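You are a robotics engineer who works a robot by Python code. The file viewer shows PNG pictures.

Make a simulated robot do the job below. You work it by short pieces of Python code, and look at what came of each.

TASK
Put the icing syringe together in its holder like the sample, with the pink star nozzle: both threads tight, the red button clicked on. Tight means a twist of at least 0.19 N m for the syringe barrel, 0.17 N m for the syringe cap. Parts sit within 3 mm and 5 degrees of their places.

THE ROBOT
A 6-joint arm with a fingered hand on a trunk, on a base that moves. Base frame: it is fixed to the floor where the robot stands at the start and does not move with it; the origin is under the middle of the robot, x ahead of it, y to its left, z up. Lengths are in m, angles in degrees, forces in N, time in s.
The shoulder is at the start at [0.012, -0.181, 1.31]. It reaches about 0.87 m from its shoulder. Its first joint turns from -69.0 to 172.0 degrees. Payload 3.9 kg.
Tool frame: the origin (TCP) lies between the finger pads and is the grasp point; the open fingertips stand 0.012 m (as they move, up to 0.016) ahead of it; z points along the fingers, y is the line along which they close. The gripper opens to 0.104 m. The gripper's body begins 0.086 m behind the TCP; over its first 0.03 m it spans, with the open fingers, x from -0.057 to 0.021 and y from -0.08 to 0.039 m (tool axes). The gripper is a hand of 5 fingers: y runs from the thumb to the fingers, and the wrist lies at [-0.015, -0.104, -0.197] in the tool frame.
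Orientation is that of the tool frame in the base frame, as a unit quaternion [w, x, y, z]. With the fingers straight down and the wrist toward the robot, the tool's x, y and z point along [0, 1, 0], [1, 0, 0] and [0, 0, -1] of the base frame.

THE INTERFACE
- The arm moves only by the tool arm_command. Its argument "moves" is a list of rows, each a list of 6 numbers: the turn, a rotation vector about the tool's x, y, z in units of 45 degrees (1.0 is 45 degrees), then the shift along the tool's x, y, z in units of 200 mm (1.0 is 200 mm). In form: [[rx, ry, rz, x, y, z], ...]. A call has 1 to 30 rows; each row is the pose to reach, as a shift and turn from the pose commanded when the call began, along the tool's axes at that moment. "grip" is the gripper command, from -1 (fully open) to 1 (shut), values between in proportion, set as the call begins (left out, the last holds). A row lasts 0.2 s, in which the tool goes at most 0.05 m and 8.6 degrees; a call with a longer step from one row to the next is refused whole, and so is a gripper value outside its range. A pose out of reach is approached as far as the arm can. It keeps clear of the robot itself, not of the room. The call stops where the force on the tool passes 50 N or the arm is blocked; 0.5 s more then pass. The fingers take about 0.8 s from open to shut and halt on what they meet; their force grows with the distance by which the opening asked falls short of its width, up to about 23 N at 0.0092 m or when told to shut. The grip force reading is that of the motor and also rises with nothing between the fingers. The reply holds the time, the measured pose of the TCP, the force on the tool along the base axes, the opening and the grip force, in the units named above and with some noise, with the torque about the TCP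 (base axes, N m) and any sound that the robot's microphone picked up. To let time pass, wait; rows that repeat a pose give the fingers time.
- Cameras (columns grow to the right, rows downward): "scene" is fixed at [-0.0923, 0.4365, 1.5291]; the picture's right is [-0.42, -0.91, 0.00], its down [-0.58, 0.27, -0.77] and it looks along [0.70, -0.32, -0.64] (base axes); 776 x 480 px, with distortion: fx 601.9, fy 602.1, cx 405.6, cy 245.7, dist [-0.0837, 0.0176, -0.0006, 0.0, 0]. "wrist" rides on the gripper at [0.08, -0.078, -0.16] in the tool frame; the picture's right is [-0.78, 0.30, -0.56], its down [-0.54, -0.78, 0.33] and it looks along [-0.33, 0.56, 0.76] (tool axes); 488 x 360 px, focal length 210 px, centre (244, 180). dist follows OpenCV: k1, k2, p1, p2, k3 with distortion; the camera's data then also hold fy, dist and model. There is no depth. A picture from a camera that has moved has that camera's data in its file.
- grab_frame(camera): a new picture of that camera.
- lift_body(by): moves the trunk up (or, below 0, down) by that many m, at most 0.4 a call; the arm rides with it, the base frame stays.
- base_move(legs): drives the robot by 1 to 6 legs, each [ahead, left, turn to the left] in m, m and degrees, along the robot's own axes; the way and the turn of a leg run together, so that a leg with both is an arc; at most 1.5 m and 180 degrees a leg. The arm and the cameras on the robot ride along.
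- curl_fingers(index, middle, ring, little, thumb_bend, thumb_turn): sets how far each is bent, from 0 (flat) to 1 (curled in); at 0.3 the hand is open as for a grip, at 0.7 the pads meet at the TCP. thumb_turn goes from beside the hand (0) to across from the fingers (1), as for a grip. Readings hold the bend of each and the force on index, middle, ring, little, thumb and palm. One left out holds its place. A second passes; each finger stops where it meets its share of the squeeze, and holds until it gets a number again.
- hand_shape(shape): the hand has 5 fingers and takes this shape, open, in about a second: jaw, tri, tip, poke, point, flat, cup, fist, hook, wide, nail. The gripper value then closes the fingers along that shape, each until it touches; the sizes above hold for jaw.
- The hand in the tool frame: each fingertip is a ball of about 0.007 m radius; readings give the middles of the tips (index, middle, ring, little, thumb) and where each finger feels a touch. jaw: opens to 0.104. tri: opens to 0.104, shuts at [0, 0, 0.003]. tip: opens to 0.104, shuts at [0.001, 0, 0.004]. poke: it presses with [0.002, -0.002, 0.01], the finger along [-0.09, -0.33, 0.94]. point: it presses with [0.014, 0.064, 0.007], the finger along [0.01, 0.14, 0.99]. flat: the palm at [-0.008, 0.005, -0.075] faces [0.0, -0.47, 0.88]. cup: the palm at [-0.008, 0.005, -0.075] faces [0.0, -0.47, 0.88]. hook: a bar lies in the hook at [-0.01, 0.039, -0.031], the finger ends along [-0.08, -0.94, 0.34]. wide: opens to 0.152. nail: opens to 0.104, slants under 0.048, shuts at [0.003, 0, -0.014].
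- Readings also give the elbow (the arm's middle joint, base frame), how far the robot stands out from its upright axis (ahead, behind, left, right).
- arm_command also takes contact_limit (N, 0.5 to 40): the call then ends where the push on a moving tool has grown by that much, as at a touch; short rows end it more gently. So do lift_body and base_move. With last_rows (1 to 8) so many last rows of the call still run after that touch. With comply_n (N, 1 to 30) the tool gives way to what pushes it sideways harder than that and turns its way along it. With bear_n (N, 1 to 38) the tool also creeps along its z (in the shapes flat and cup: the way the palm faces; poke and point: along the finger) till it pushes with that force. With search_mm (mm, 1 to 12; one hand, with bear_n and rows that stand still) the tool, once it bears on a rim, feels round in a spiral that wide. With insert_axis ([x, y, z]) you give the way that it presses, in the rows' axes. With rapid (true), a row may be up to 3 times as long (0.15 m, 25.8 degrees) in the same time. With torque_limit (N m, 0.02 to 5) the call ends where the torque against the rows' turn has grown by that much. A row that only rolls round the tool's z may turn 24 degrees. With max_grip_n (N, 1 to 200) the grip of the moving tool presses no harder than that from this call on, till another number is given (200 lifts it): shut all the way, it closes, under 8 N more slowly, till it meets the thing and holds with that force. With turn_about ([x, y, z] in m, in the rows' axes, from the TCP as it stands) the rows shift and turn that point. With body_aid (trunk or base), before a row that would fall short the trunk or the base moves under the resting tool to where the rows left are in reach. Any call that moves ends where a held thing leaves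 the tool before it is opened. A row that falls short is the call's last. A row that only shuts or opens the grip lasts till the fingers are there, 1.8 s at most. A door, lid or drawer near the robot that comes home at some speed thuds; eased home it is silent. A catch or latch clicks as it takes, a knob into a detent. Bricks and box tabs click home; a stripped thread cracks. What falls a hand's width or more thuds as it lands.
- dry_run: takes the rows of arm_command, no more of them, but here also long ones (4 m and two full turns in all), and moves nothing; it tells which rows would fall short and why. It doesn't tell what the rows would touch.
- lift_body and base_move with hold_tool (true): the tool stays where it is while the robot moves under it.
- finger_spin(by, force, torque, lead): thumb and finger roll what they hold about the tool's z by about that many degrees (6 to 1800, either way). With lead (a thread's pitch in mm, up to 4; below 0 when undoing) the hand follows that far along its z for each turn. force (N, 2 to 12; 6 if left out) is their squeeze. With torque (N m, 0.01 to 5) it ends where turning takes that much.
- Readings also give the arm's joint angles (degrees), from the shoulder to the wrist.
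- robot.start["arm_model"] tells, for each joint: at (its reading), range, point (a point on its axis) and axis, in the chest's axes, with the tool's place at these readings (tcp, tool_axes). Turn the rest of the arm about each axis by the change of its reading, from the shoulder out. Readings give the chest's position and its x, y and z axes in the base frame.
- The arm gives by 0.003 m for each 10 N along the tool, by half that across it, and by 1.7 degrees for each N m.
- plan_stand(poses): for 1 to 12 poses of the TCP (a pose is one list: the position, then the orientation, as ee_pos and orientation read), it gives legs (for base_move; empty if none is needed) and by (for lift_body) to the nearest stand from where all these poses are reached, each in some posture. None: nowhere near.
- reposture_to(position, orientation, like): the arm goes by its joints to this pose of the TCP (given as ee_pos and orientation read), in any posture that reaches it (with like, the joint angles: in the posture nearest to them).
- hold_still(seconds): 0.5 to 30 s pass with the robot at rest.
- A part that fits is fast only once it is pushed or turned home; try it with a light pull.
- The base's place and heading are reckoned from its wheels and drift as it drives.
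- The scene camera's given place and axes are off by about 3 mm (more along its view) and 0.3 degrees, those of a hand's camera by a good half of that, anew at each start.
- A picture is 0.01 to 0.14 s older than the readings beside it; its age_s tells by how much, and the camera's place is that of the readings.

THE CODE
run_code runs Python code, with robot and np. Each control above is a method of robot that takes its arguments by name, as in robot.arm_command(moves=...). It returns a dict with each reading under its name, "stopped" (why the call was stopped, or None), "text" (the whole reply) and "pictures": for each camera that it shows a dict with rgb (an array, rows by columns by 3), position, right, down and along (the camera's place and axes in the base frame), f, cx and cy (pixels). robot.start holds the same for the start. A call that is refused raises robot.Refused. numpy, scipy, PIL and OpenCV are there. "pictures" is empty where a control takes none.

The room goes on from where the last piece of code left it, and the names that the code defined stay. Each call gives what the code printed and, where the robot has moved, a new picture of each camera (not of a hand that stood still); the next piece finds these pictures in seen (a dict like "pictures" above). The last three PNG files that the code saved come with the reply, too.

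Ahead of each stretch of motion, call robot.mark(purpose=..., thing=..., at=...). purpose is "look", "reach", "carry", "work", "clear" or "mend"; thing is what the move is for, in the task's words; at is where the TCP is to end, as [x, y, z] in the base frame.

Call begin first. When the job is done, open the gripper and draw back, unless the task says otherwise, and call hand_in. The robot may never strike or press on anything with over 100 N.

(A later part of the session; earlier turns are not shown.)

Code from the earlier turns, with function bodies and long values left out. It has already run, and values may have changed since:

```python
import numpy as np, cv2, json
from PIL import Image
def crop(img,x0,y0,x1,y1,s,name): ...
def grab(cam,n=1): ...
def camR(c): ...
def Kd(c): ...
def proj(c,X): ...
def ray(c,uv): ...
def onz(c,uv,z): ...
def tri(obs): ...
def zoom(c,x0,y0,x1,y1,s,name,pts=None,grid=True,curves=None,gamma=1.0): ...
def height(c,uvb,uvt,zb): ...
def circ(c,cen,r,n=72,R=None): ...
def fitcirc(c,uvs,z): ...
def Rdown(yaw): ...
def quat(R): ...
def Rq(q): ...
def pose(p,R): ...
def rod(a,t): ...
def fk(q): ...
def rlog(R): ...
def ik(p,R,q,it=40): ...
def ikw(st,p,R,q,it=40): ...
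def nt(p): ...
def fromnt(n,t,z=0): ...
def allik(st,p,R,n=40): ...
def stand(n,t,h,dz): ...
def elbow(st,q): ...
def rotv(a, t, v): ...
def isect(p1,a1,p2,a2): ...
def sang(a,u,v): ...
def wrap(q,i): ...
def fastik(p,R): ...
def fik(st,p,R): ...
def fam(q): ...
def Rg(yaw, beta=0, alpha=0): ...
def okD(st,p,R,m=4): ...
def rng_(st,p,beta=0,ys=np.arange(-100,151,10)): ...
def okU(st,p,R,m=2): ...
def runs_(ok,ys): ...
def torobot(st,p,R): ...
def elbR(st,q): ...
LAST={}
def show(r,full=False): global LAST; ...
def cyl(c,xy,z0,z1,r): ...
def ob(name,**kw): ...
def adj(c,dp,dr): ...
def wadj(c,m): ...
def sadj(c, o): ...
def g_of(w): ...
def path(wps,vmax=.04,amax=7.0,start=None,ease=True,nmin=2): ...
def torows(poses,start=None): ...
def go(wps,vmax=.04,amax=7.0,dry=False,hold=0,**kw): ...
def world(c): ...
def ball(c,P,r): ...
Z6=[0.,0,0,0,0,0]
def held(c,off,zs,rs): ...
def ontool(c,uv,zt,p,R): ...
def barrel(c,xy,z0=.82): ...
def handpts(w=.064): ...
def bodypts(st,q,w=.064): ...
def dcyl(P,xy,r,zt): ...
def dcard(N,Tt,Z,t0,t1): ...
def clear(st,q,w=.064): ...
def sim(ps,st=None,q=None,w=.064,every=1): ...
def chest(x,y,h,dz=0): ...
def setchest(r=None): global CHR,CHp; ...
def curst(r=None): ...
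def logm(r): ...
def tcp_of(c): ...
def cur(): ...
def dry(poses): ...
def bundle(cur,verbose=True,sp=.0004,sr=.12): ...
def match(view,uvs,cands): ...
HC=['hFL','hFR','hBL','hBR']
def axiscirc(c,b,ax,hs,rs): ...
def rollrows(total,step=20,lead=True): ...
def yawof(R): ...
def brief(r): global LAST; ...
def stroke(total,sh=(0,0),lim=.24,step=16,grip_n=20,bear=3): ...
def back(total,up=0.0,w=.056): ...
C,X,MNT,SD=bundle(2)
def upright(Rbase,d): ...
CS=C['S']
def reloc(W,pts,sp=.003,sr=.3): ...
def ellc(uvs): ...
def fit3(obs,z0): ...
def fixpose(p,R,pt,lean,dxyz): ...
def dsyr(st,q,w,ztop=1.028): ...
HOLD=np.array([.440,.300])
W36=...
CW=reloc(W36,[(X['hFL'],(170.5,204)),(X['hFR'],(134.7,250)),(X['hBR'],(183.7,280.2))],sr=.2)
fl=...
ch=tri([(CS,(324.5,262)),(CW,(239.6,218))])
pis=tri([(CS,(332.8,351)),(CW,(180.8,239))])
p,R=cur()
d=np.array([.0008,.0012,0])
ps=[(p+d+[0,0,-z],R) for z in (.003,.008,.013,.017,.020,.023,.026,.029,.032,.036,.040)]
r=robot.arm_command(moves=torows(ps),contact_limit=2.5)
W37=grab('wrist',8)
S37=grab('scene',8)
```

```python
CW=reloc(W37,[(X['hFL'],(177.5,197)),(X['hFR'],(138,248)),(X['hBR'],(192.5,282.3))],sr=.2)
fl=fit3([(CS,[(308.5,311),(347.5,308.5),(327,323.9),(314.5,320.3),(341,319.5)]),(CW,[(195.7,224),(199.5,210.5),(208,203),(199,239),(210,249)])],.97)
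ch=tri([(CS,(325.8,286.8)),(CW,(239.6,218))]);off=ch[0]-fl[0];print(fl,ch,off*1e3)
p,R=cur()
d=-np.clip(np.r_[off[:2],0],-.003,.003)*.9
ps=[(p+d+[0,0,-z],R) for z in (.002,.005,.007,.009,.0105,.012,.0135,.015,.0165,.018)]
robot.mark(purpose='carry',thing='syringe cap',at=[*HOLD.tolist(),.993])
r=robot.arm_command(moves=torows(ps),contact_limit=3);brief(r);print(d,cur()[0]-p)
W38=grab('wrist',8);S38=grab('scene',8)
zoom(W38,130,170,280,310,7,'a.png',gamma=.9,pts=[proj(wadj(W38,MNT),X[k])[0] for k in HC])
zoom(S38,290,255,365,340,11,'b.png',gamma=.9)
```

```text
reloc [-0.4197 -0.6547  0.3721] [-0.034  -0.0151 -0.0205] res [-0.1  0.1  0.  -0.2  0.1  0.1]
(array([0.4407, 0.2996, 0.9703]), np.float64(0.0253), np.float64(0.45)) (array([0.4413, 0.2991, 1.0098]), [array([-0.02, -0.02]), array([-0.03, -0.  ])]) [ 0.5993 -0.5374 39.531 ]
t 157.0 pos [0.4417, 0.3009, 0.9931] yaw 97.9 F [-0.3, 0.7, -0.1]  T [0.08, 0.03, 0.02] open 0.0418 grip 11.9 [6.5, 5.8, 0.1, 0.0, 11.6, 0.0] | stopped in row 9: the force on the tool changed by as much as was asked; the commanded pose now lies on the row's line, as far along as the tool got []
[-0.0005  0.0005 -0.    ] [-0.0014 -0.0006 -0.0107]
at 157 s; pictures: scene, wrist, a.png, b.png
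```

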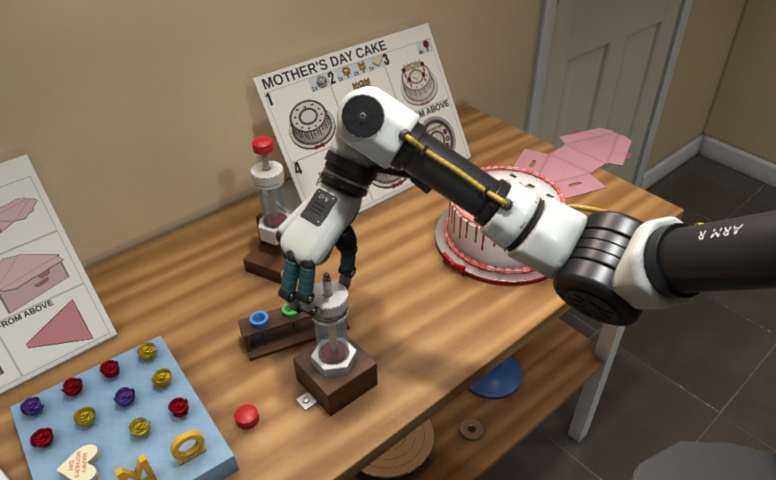

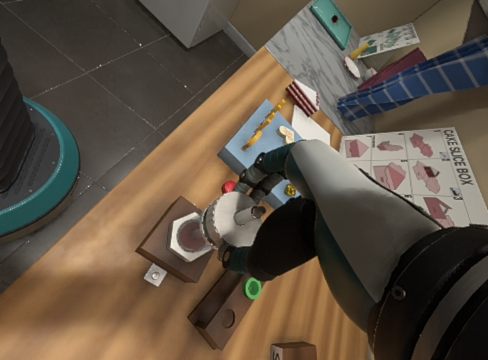

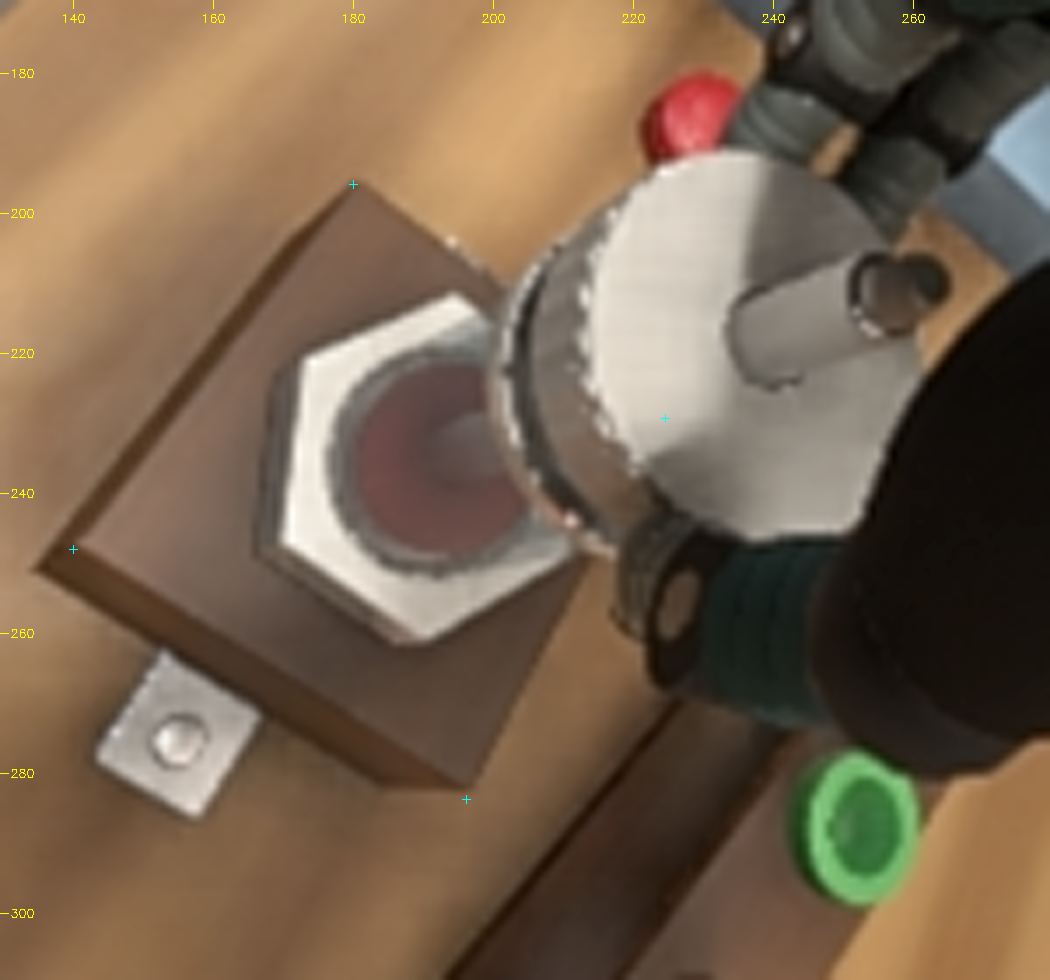

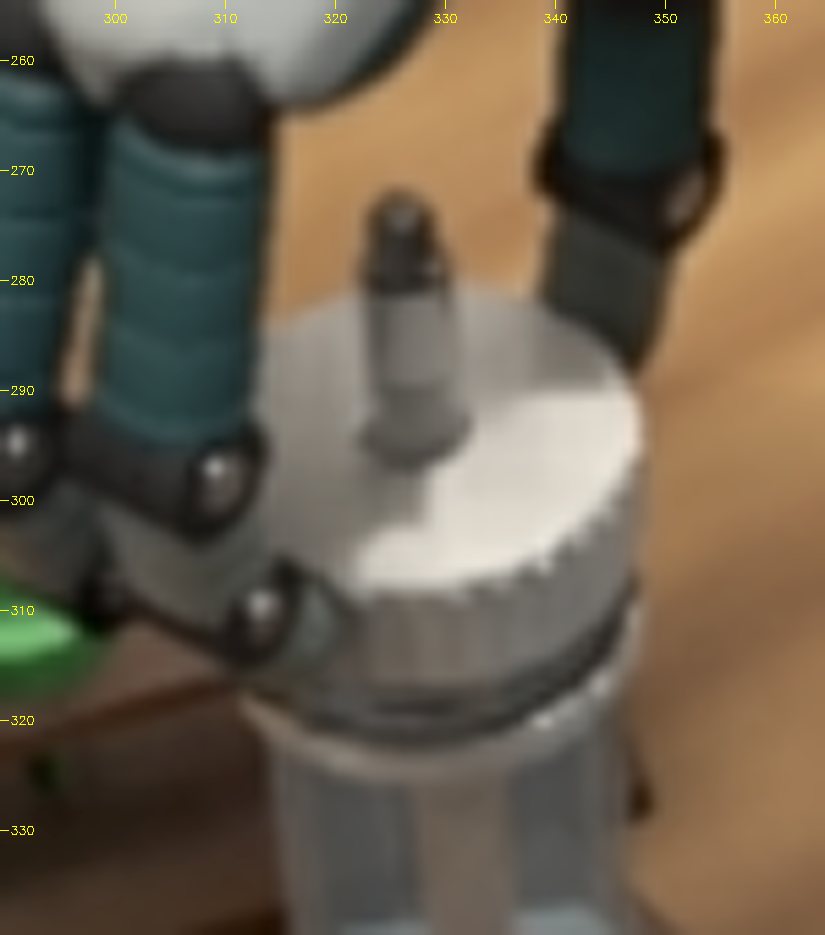

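```python
p,R=cur()
rows=[[0.,0.,float(a/45),0.,0.,0.] for a in [0,4]+list(np.arange(12,153,10))]
robot.mark(purpose='work',thing='syringe cap',at=[*HOLD.tolist(),.991])
r=robot.arm_command(moves=rows,bear_n=4,torque_limit=.13);brief(r);print(cur()[0]-p,r['joint angles'])
W39=grab('wrist',8)
zoom(W39,130,170,280,310,7,'a.png',gamma=.9)
```

```text
t 160.9 pos [0.4414, 0.3005, 0.9921] yaw -53.8 F [-0.2, -0.5, 3.6]  T [-0.03, -0.07, 0.02] open 0.0418 grip 11.5 [6.9, 6.4, 0.0, 0.0, 11.9, 0.0] | None []
[ 0.0026 -0.0006  0.0004] [29.0, -1.6, 0.0, 84.4, -39.6, -105.1, 71.6]
at 161 s; pictures: scene, wrist, a.png
```

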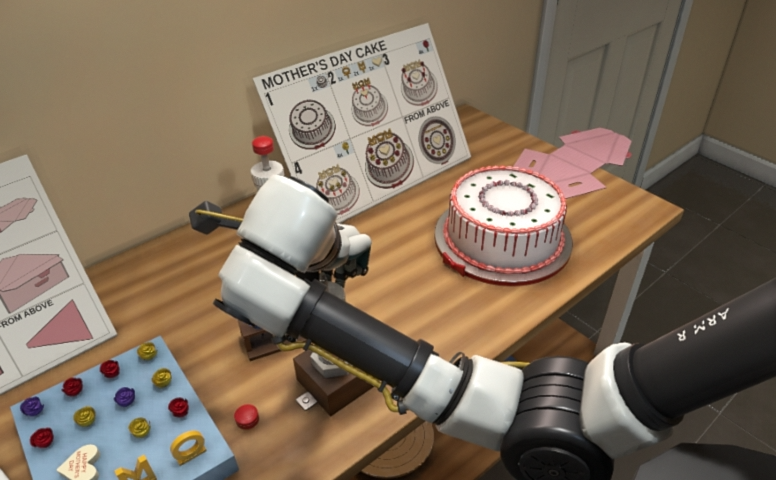

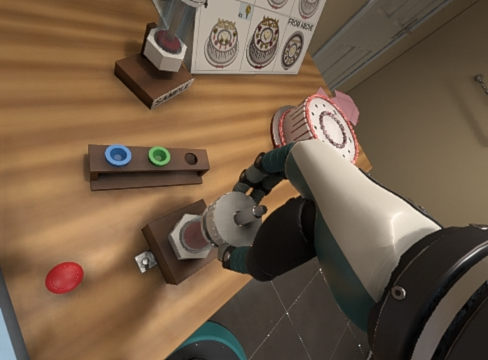

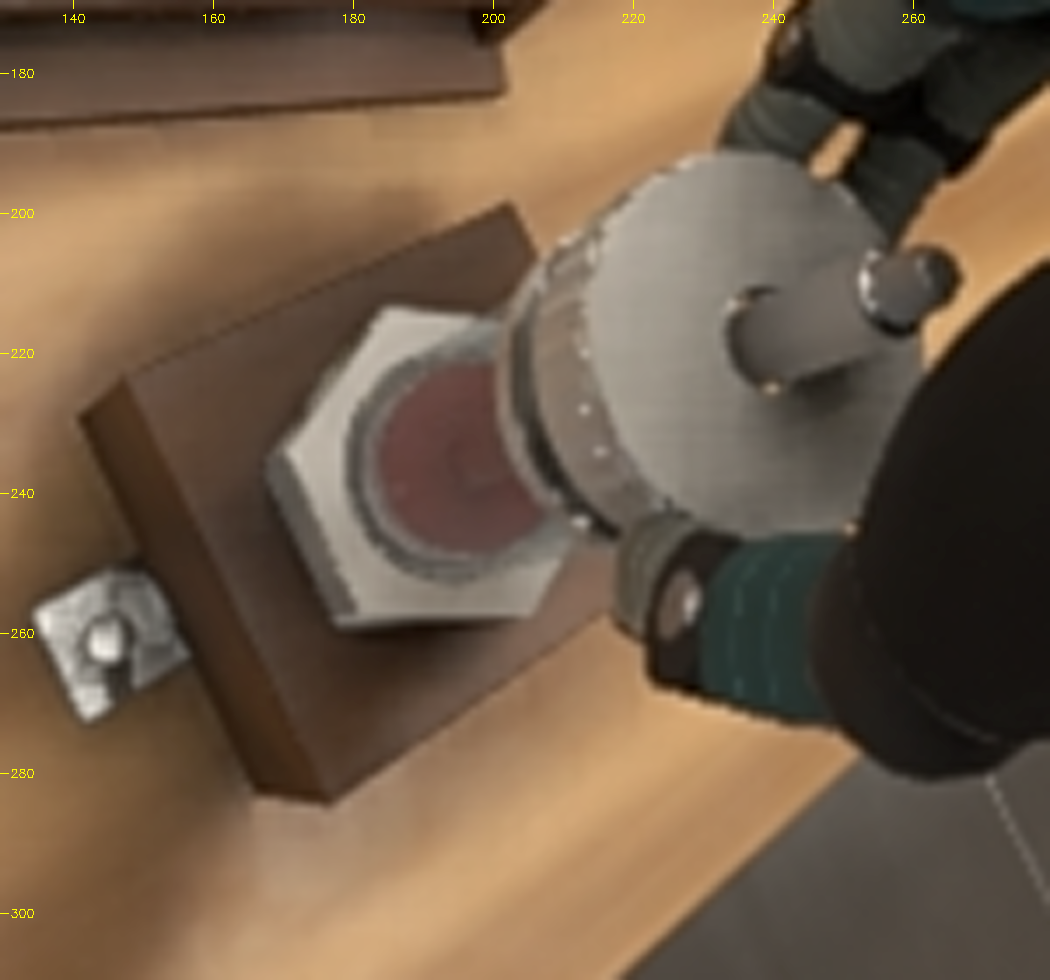

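```python
robot.mark(purpose='work',thing='syringe cap',at=[*HOLD.tolist(),.991])
back(159,.001,w=.064)
W40=grab('wrist',6);S40=grab('scene',8)
zoom(W40,130,170,280,310,7,'a.png',gamma=.9)
zoom(S40,290,255,365,340,11,'b.png',gamma=.9)
```

```text
t 164.0 pos [0.4397, 0.3017, 0.9917] yaw 105.4 F [-0.7, -0.8, -0.1]  T [0.0, 0.0, 0.0] open 0.0637 grip 0.0 [0.0, 0.1, 0.0, 0.1, 0.0, 0.0] | None []
at 164 s; pictures: scene, wrist, a.png, b.png
```

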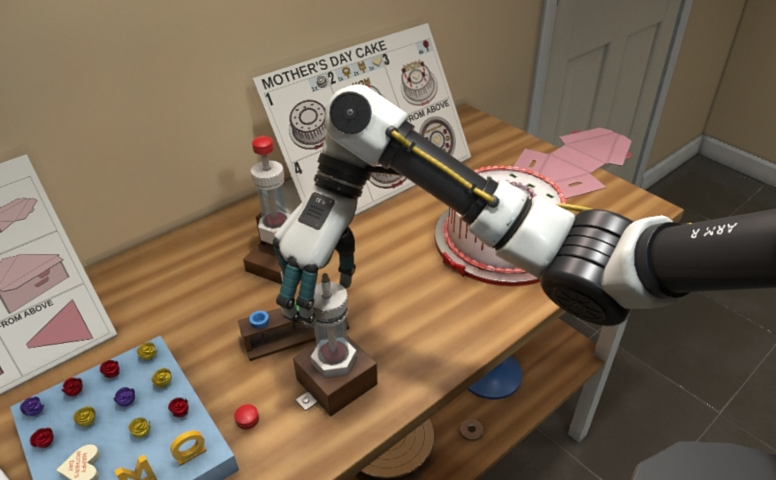

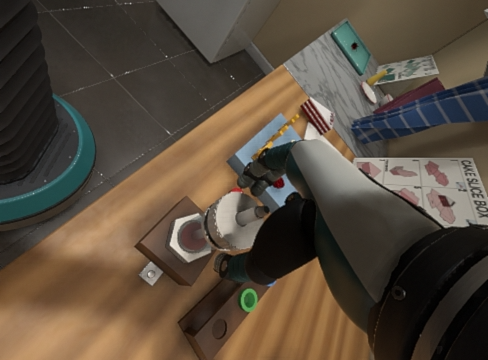

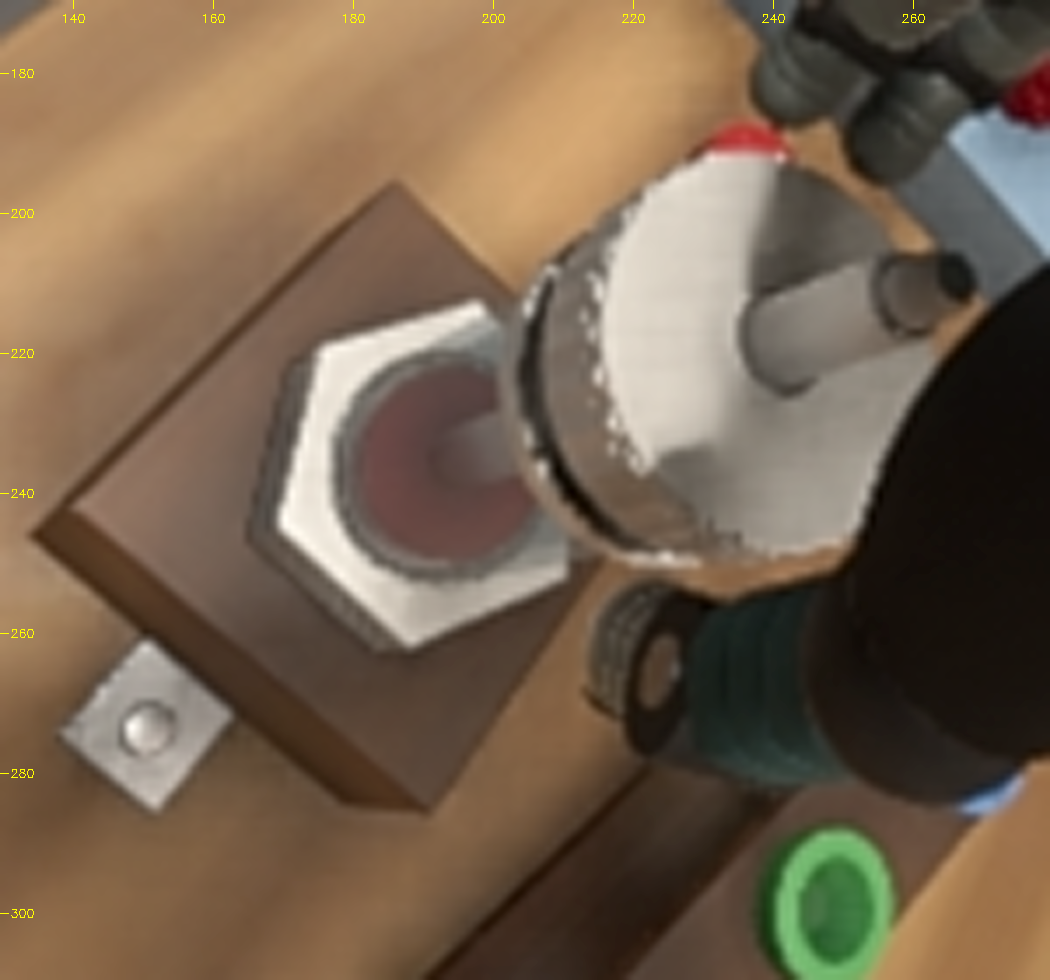

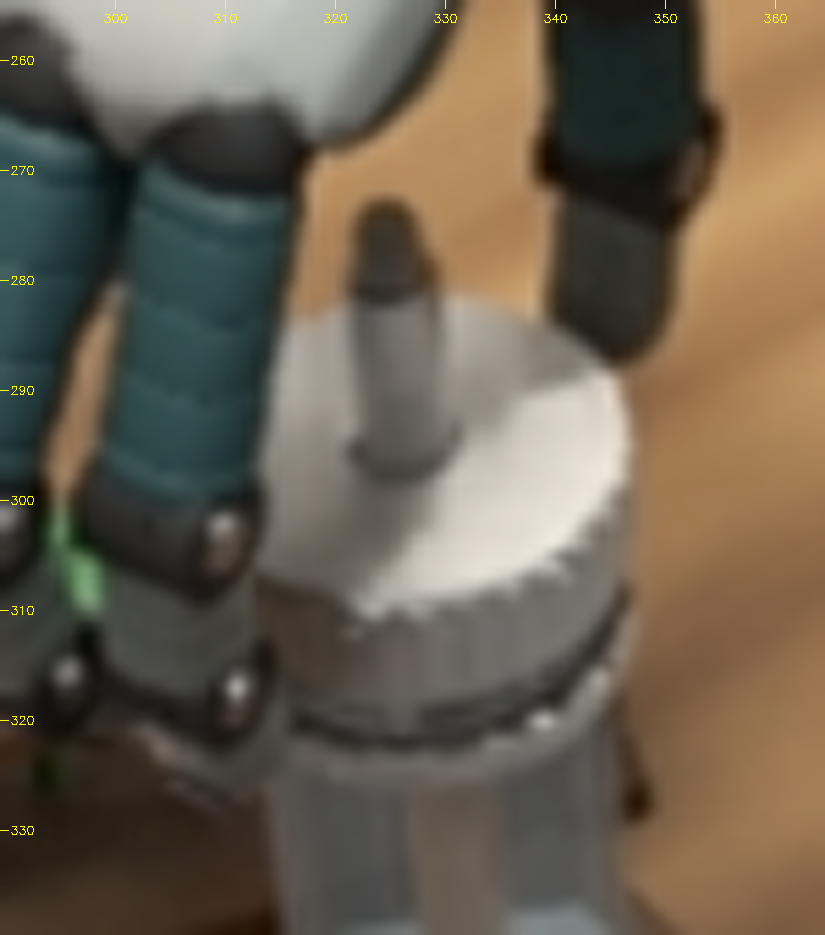

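```python
robot.mark(purpose='work',thing='syringe cap',at=[*HOLD.tolist(),.989])
def capstroke():
    r=robot.arm_command(moves=rollrows(163,11),grip=1,max_grip_n=11,bear_n=3,torque_limit=.11);brief(r);return r
r=capstroke()
if not r['stopped']:
    back(163,.001,w=.064);S41=grab('scene',6)
    r=capstroke()
    zoom(S41,290,255,365,340,11,'b.png',gamma=.9)
```

```text
t 169.3 pos [0.4397, 0.2996, 0.9895] yaw -57.9 F [0.0, -1.1, 3.6]  T [-0.04, -0.07, 0.03] open 0.0427 grip 11.2 [5.9, 4.9, 0.0, 0.1, 9.9, 0.0] | None []
t 173.2 pos [0.4402, 0.3008, 0.9875] yaw 105.1 F [-0.3, -0.6, -0.2]  T [0.01, -0.02, 0.0] open 0.0648 grip 0.1 [0.0, 0.0, 0.1, 0.1, 0.1, 0.1] | None []
t 178.4 pos [0.4407, 0.3006, 0.9855] yaw -58.0 F [-0.2, -1.3, 3.7]  T [-0.06, -0.02, 0.06] open 0.0417 grip 11.2 [6.0, 5.2, 0.0, 0.1, 10.5, 0.1] | None []
at 178 s; pictures: scene, wrist, b.png
```

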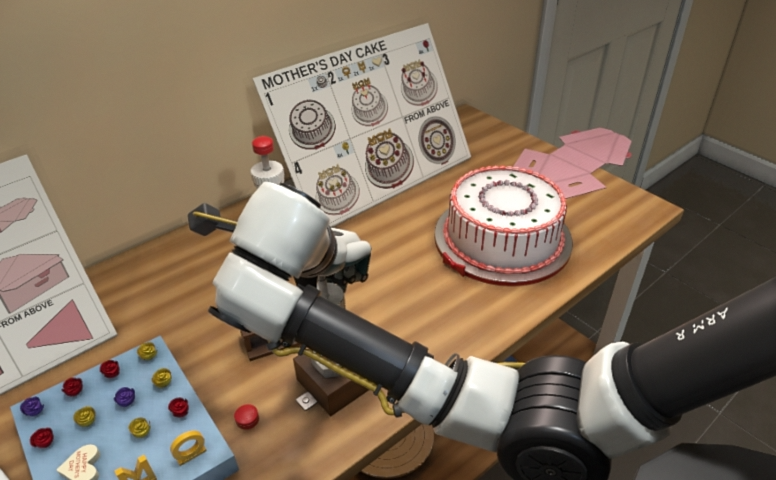

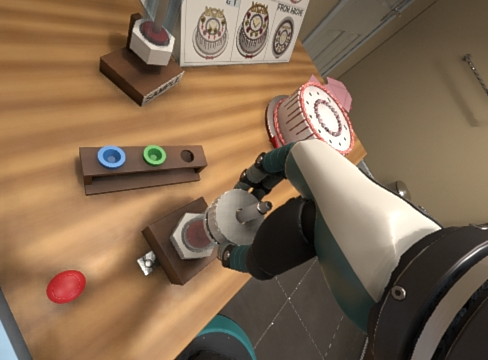

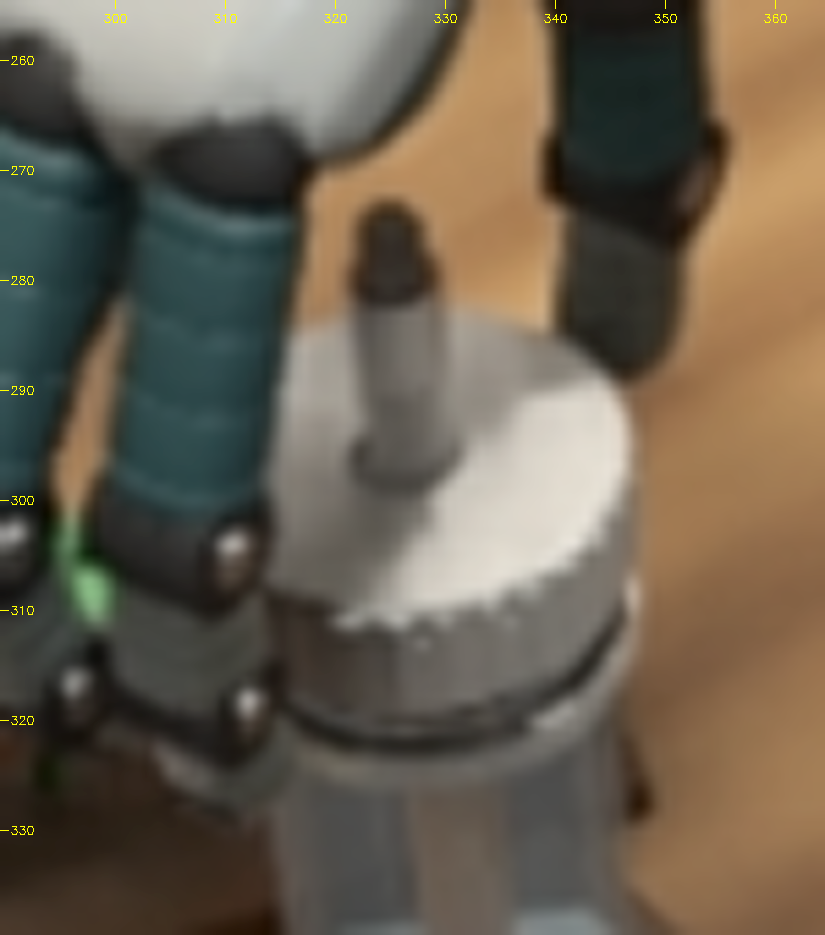

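```python
robot.mark(purpose='work',thing='syringe cap',at=[*HOLD.tolist(),.987])
back(163,.0045,w=.064);S42=grab('scene',6)
r=capstroke()
a=zoom(S42,290,255,365,340,8,'b.png',gamma=.9)
if not r['stopped']:
    back(163,.002,w=.064);S43=grab('scene',6)
    r=capstroke()
    b=zoom(S43,290,255,365,340,8,'b.png',gamma=.9);Image.fromarray(np.hstack([a,b])).save('b.png')
```

```text
t 182.2 pos [0.4407, 0.3012, 0.9875] yaw 105.3 F [0.4, -0.9, 0.4]  T [0.03, 0.01, -0.02] open 0.0652 grip 0.1 [0.1, 0.0, 0.0, 0.0, 0.0, 0.1] | None []
t 187.5 pos [0.4399, 0.3006, 0.9873] yaw -58.1 F [-0.7, -1.9, 3.8]  T [-0.06, -0.04, 0.06] open 0.0414 grip 11.0 [6.1, 5.3, 0.1, 0.0, 10.8, 0.1] | None []
t 191.2 pos [0.4397, 0.3021, 0.9867] yaw 105.3 F [0.6, 0.8, -0.2]  T [0.0, -0.02, -0.03] open 0.065 grip 0.0 [0.0, 0.0, 0.1, 0.0, 0.1, 0.0] | None []
t 196.3 pos [0.4404, 0.3006, 0.9843] yaw -58.1 F [-0.5, -1.8, 3.6]  T [-0.08, -0.08, 0.04] open 0.0415 grip 11.2 [6.1, 6.1, 0.0, 0.0, 10.7, 0.0] | None []
at 196 s; pictures: scene, wrist, b.png
```

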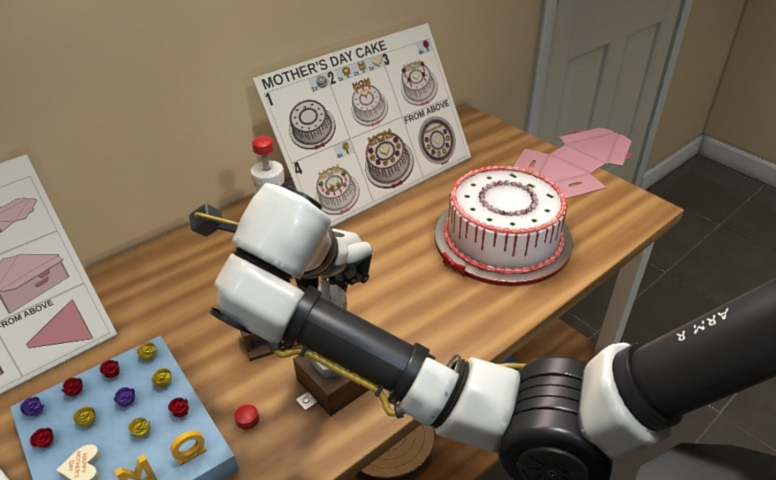

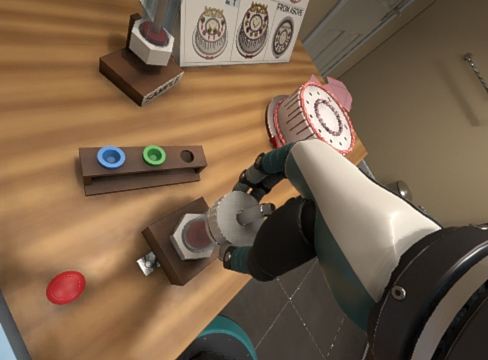

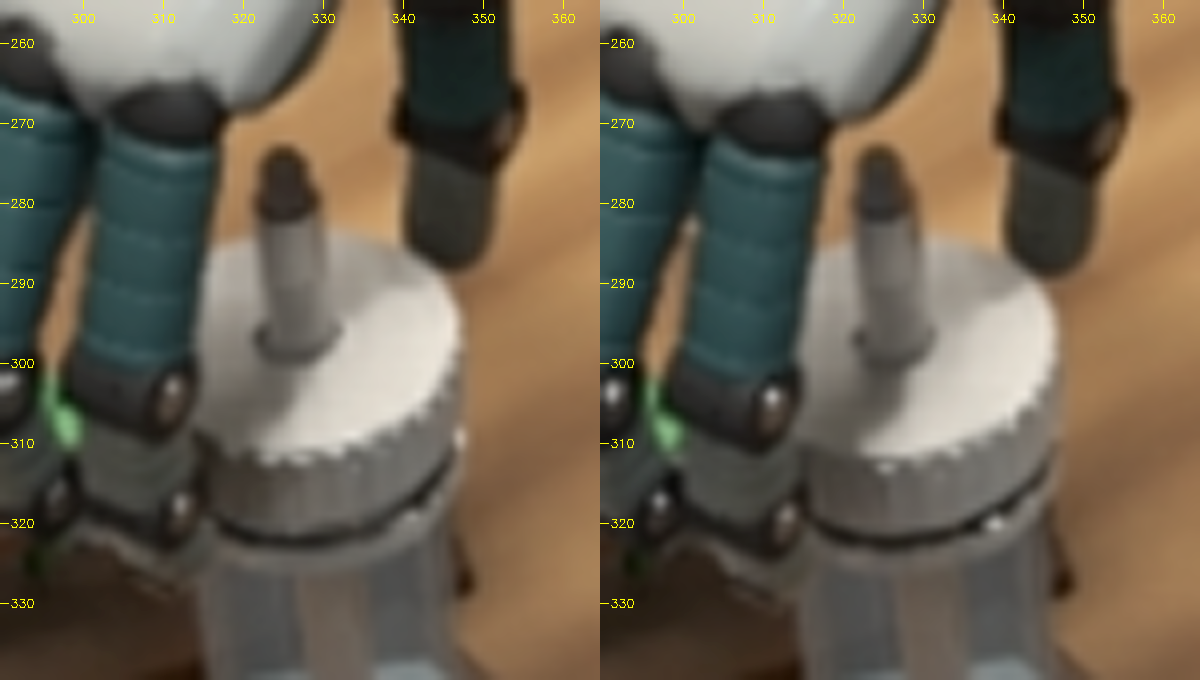

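```python
robot.mark(purpose='work',thing='syringe cap',at=[*HOLD.tolist(),.985])
back(163,.003,w=.064);S44=grab('scene',6)
r=capstroke()
a=zoom(S44,290,255,365,340,8,'b.png',gamma=.9)
if not r['stopped']:
    back(163,.002,w=.064);S45=grab('scene',6)
    r=capstroke()
    b=zoom(S45,290,255,365,340,8,'b.png',gamma=.9);Image.fromarray(np.hstack([a,b])).save('b.png')
```

```text
t 199.7 pos [0.4415, 0.3009, 0.9863] yaw 105.3 F [0.2, 0.3, -0.4]  T [0.02, 0.0, 0.0] open 0.0655 grip 0.0 [0.1, 0.1, 0.0, 0.0, 0.1, 0.0] | None []
t 204.9 pos [0.4412, 0.2996, 0.9852] yaw -58.1 F [-1.6, -1.2, 4.0]  T [-0.04, -0.03, 0.03] open 0.0416 grip 10.2 [5.3, 5.7, 0.1, 0.0, 11.2, 0.0] | None []
t 208.3 pos [0.4409, 0.301, 0.9846] yaw 105.4 F [-0.2, 0.2, 0.2]  T [0.01, 0.0, -0.01] open 0.0648 grip 0.0 [0.0, 0.0, 0.0, 0.0, 0.1, 0.1] | None []
t 212.9 pos [0.4416, 0.2992, 0.9828] yaw 0.6 F [-0.4, -0.8, 3.2]  T [0.01, 0.0, 0.01] open 0.0416 grip 11.3 [5.6, 4.8, 0.1, 0.1, 11.1, 0.0] | stopped in row 13: the torque grew by the amount asked; the commanded pose is now the measured one []
at 213 s; pictures: scene, wrist, b.png
```

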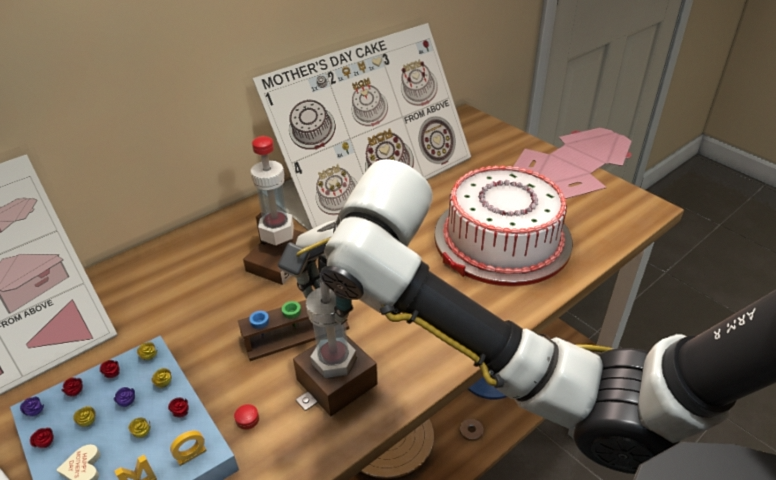

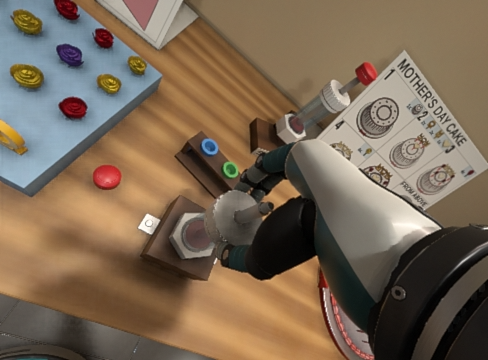

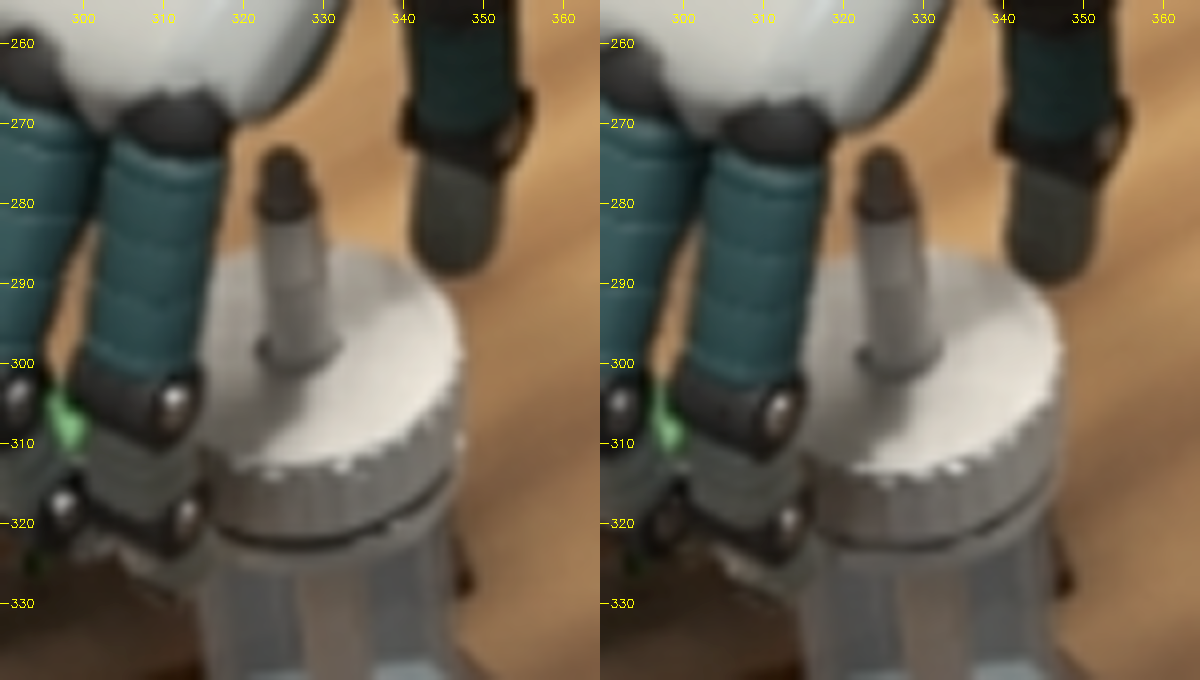

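```python
robot.mark(purpose='work',thing='syringe cap',at=[*HOLD.tolist(),.983])
rows=[Z6]+[[0.,0.,float(a/45),0.,0.,0.] for a in np.arange(2,51,2.)]
r=robot.arm_command(moves=rows,grip=1,max_grip_n=22,bear_n=3,torque_limit=.25);brief(r);print(r['touch'])
```

```text
t 215.7 pos [0.44, 0.3, 0.9821] yaw -9.8 F [-1.2, -1.5, 1.0]  T [-0.01, 0.0, 0.29] open 0.0378 grip 22.1 [10.5, 9.2, 0.0, 0.0, 22.6, 0.1] | stopped in row 8: the torque grew by the amount asked; the commanded pose is now the measured one []
[[0.0085, 0.0229, 0.0036], [-0.008, 0.0222, 0.0041], None, None, [-0.0017, -0.0263, 0.0033]]
at 216 s; pictures: scene, wrist
```

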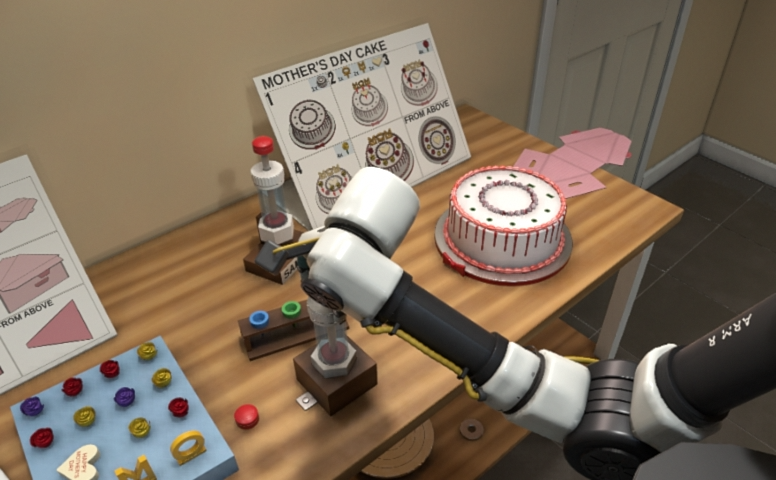

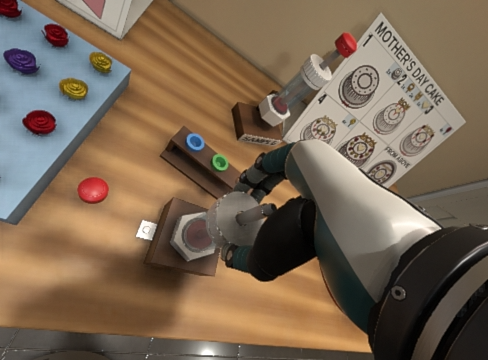

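```python
S46=grab('scene',4)
print(onz(CS,(245.4,413.7),.834));zoom(S46,222,392,272,442,8,'b.png')
BUT=np.array([.4315,.4358]);RU=Rg(10)
p,R=cur()
ps=[(p,R),(p+[0,0,.012],R),(p+[0,0,.034],R),(p+[0,0,.055],R)]
ps+=path([(np.r_[p[:2]+.4*(BUT-p[:2]),1.048],Rg(-3)),(np.r_[p[:2]+.92*(BUT-p[:2]),.99],Rg(6)),([*BUT,.885],RU)],vmax=.035,amax=7.5,start=ps[-1])
q=np.array(LAST['joint angles'],float);ST=curst();out=[]
for a,b in ps:
    q,e=ikw(ST,a,b,q);out.append(dsyr(ST,q,.064,1.03))
print(out,q)
q,e=ikw(ST,[*BUT,.832],RU,q);print(q,e,dsyr(ST,q,.05))
d=dry(ps+[(np.array([*BUT,.832]),RU)])
if 'every row is in reach' in d['text']:
    robot.mark(purpose='reach',thing='red button',at=[*BUT.tolist(),.833])
    r=robot.arm_command(moves=torows(ps),grip=g_of(.064));brief(r)
    W47=grab('wrist',8);S47=grab('scene',8)
    zoom(W47,170,185,260,275,10,'a.png',curves=cyl(W47,BUT,.82,.834,.016),gamma=.9)
    zoom(S47,290,255,380,385,7,'c.png',gamma=.9)
```

```text
[0.4299 0.4355 0.834 ]
[4, 6, 24, 24, 27, 46, 52, 61, 73, 66, 56, 49, 46] [ 26.5842  -5.0488   0.      70.6796 -19.2978 -63.1685  24.8439]
[ 26.5826  -4.4927   0.      60.2928 -20.8748 -53.3242  28.7743] 5.8058619968225986e-05 41
every row is in reach
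t 219.4 pos [0.4312, 0.4395, 0.883] yaw 9.2 F [0.4, -0.5, -0.9]  T [-0.01, -0.03, 0.04] open 0.0647 grip 0.1 [0.0, 0.0, 0.1, 0.0, 0.0, 0.1] | None []
at 219 s; pictures: scene, wrist, b.png, a.png, c.png
```

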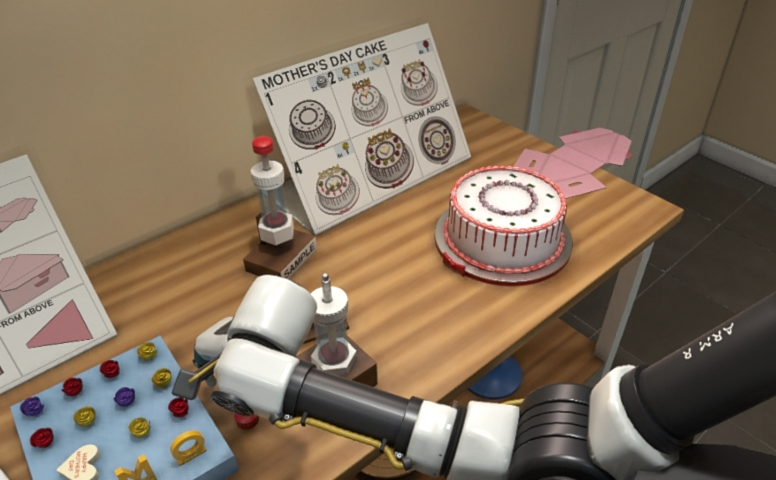

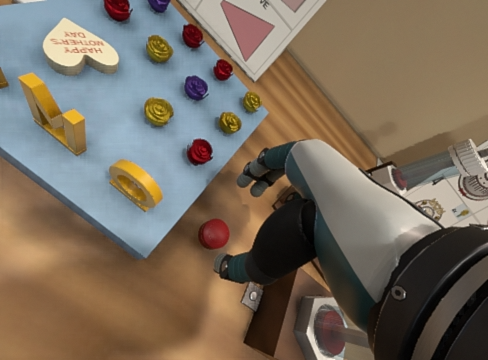

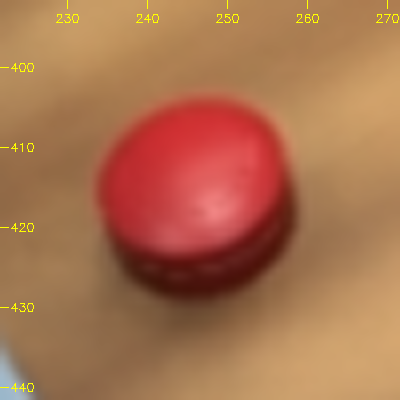

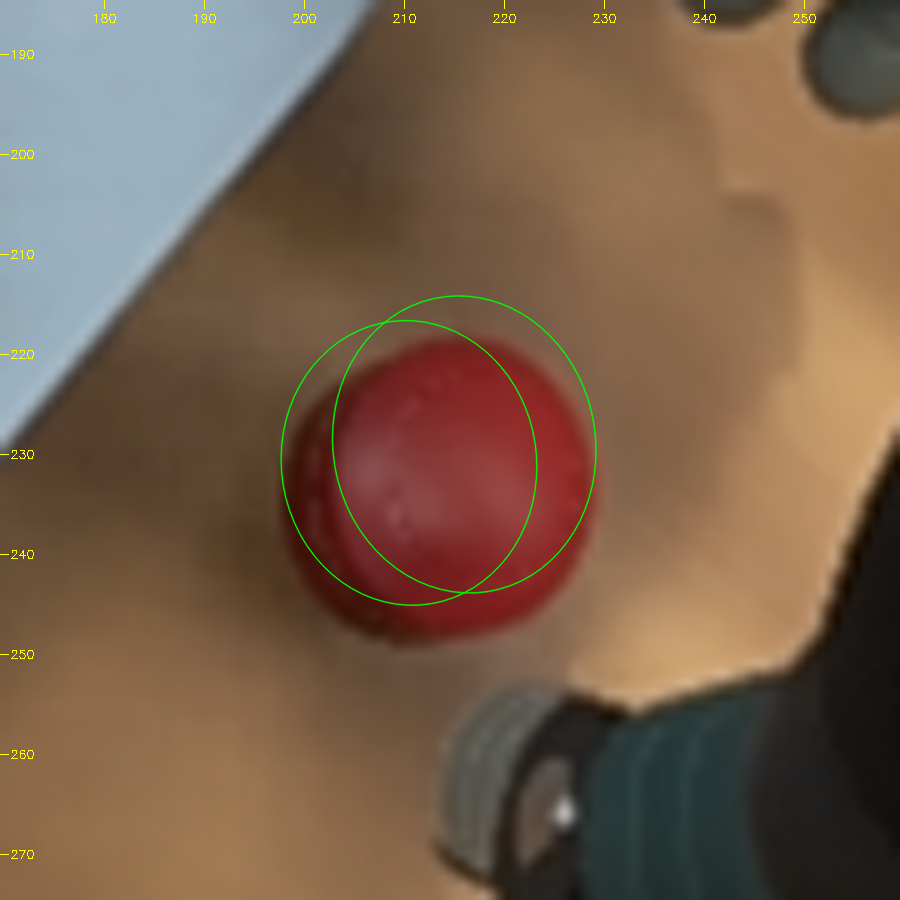

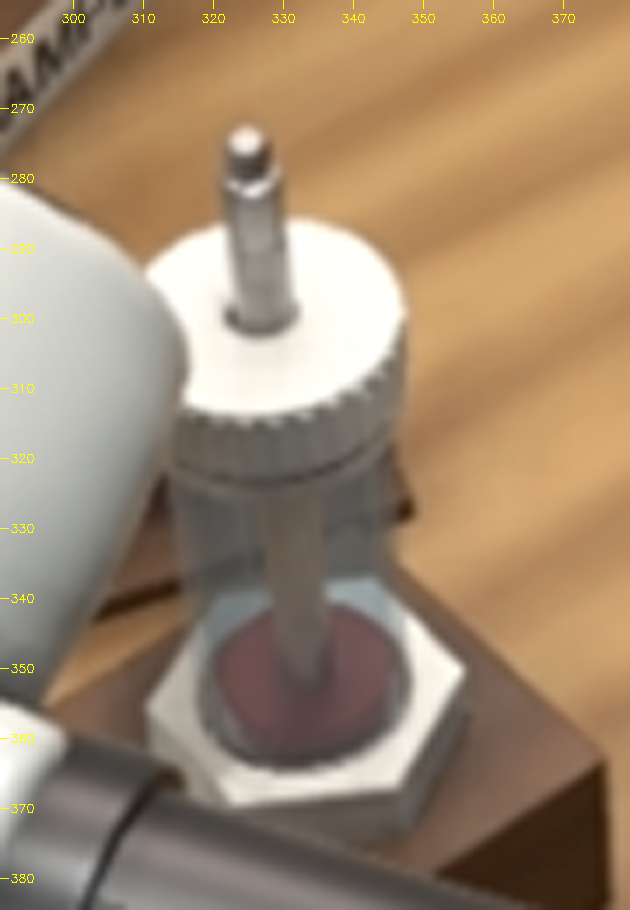

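```python
b1=fitcirc(W47,[(229.2,233.5),(216,218.2),(225,222.5),(226,243),(218,248),(202.5,233)],.834)
b0=fitcirc(W47,[(197.6,234),(210,249.3),(201,225.5),(201,244)],.82);print(b1,b0)
BUTw=(b1[0][:2]*.6+b0[0][:2]*.4)
pu=np.array([*BUTw,.8335])-RU@np.array([.0012,0,0])
robot.mark(purpose='reach',thing='red button',at=pu.tolist())
r=go([(pu+[0,0,.028],RU),(pu,RU)],vmax=.012,grip=g_of(.048),contact_limit=3);print(r['fingertips'])
W48=grab('wrist',8);p,R=tcp_of(W48);print(pu,p)
zoom(W48,195,170,285,275,9,'a.png',curves=cyl(W48,BUTw,.82,.834,.016),gamma=.8)
```

```text
(array([0.4286, 0.4324, 0.834 ]), np.float64(0.015981847975578074), np.float64(0.00013307324676251758)) (array([0.4286, 0.4321, 0.82  ]), np.float64(0.015788271956909437), np.float64(0.00023021088762798653))
{'time_s': 221.9, 'stopped': None, 'ee_pos': [0.4313, 0.4324, 0.8337], 'orientation': [0.001, 0.525, 0.851, 0.0], 'force': [0.4, -0.4, -0.2], 'wrist_torque': [-0.01, 0.03, -0.02], 'opening': 0.048, 'grasp_force': 0.0, 'finger forces': [0.0, 0.0, 0.1, 0.1, 0.1, 0.0], 'joint angles': [25.6, -4.5, 0.0, 62.6, -20.7, -54.3, 27.8], 'robot x, y, heading': [-0.1328, 0.1537, 47.2], 'trunk travel left (down, up)': [-0.441, 0.016]}
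[[0.0094, 0.0315, 0.0041], [-0.0089, 0.0311, 0.0028], [-0.0249, -0.0059, -0.0549], [-0.0361, -0.0076, -0.0614], [-0.0003, -0.0319, 0.0033]]
[0.4291 0.4312 0.8335] [0.4312 0.4322 0.8352]
at 222 s; pictures: scene, wrist, a.png
```

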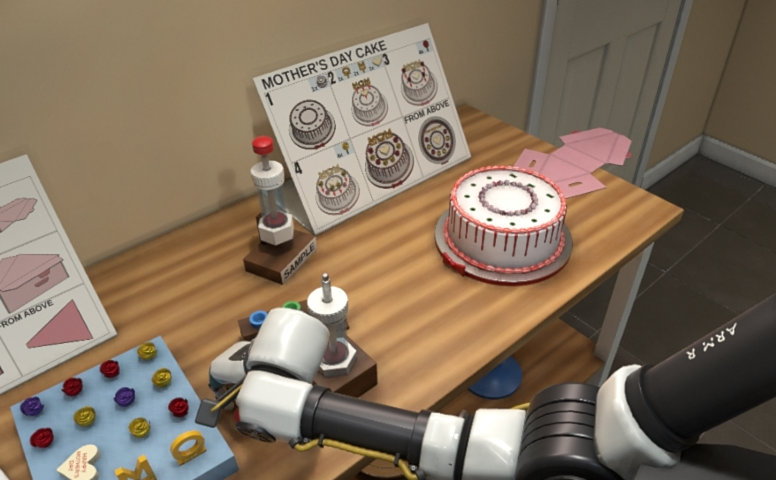

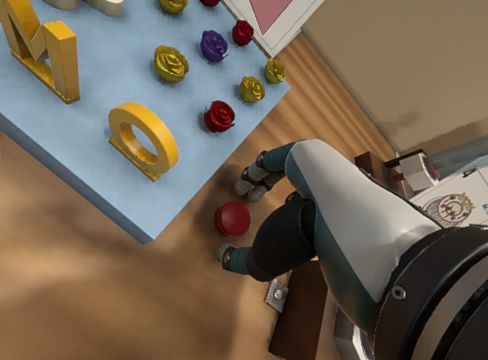

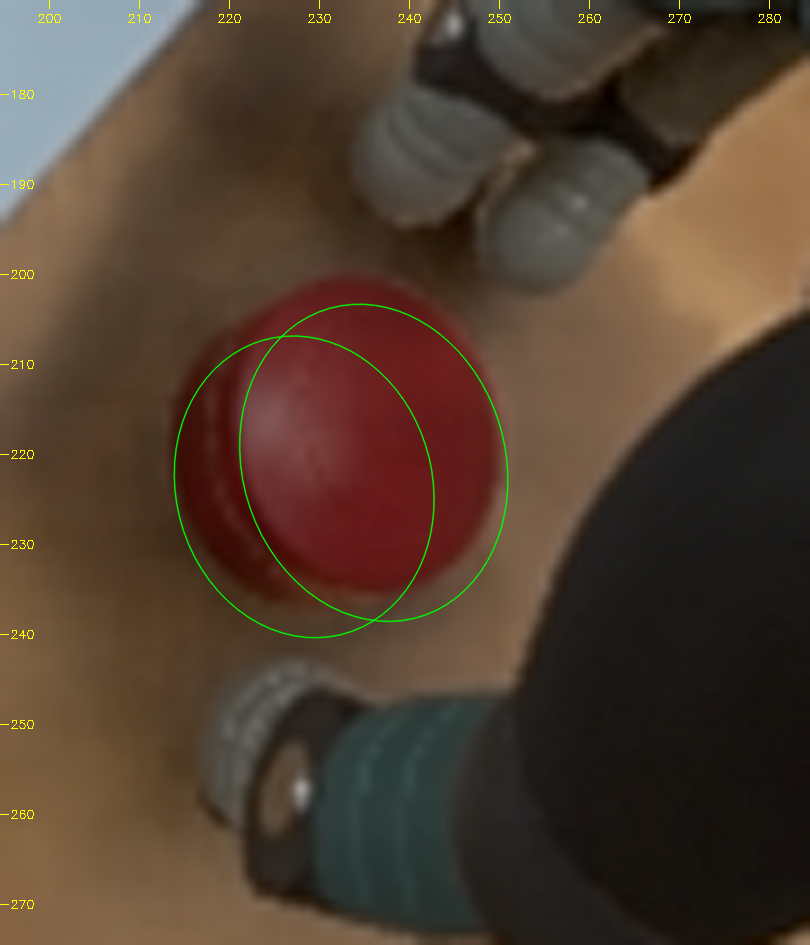

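```python
b1=fitcirc(W48,[(250,220),(234,200),(244,205),(246,230.5),(236,235.5),(220.7,215)],.834);o=R.T@(b1[0]-p);print(b1,o)
sh=o[:2]-np.array([.0012,0])
row=[0.,0.,0.,float(.85*sh[0]/.2),float(.5*sh[1]/.2),.001/.2]
robot.mark(purpose='reach',thing='red button',at=pu.tolist())
r=robot.arm_command(moves=[row]*6,grip=1,max_grip_n=14);brief(r);print(r['fingertips'],r.get('touch'))
W49=grab('wrist',8);p,R=tcp_of(W49);PBUT=p.copy();print(p)
zoom(W49,195,170,285,275,9,'a.png',gamma=.8)
```

```text
(array([0.4298, 0.4351, 0.834 ]), np.float64(0.015931796626697314), np.float64(0.00041721859668393535)) [0.0032 0.0001 0.0012]
t 223.6 pos [0.43, 0.4323, 0.833] yaw 10.3 F [-0.1, -0.5, -0.5] [0.23, -0.01, 0.18] T [0.04, 0.02, -0.01] open 0.0259 grip 9.5 [1.9, 1.6, 0.0, 0.0, 3.6, 0.1] | None []
[[0.0092, 0.0179, 0.0038], [-0.0089, 0.0162, 0.0036], [-0.0249, -0.0071, -0.0554], [-0.0362, -0.0082, -0.0623], [0.0002, -0.0235, 0.0028]] [[0.0066, 0.0129, 0.0034], [-0.0064, 0.0102, 0.0042], None, None, [0.0012, -0.0178, 0.0023]]
[0.4307 0.4332 0.8329]
at 224 s; pictures: scene, wrist, a.png
```

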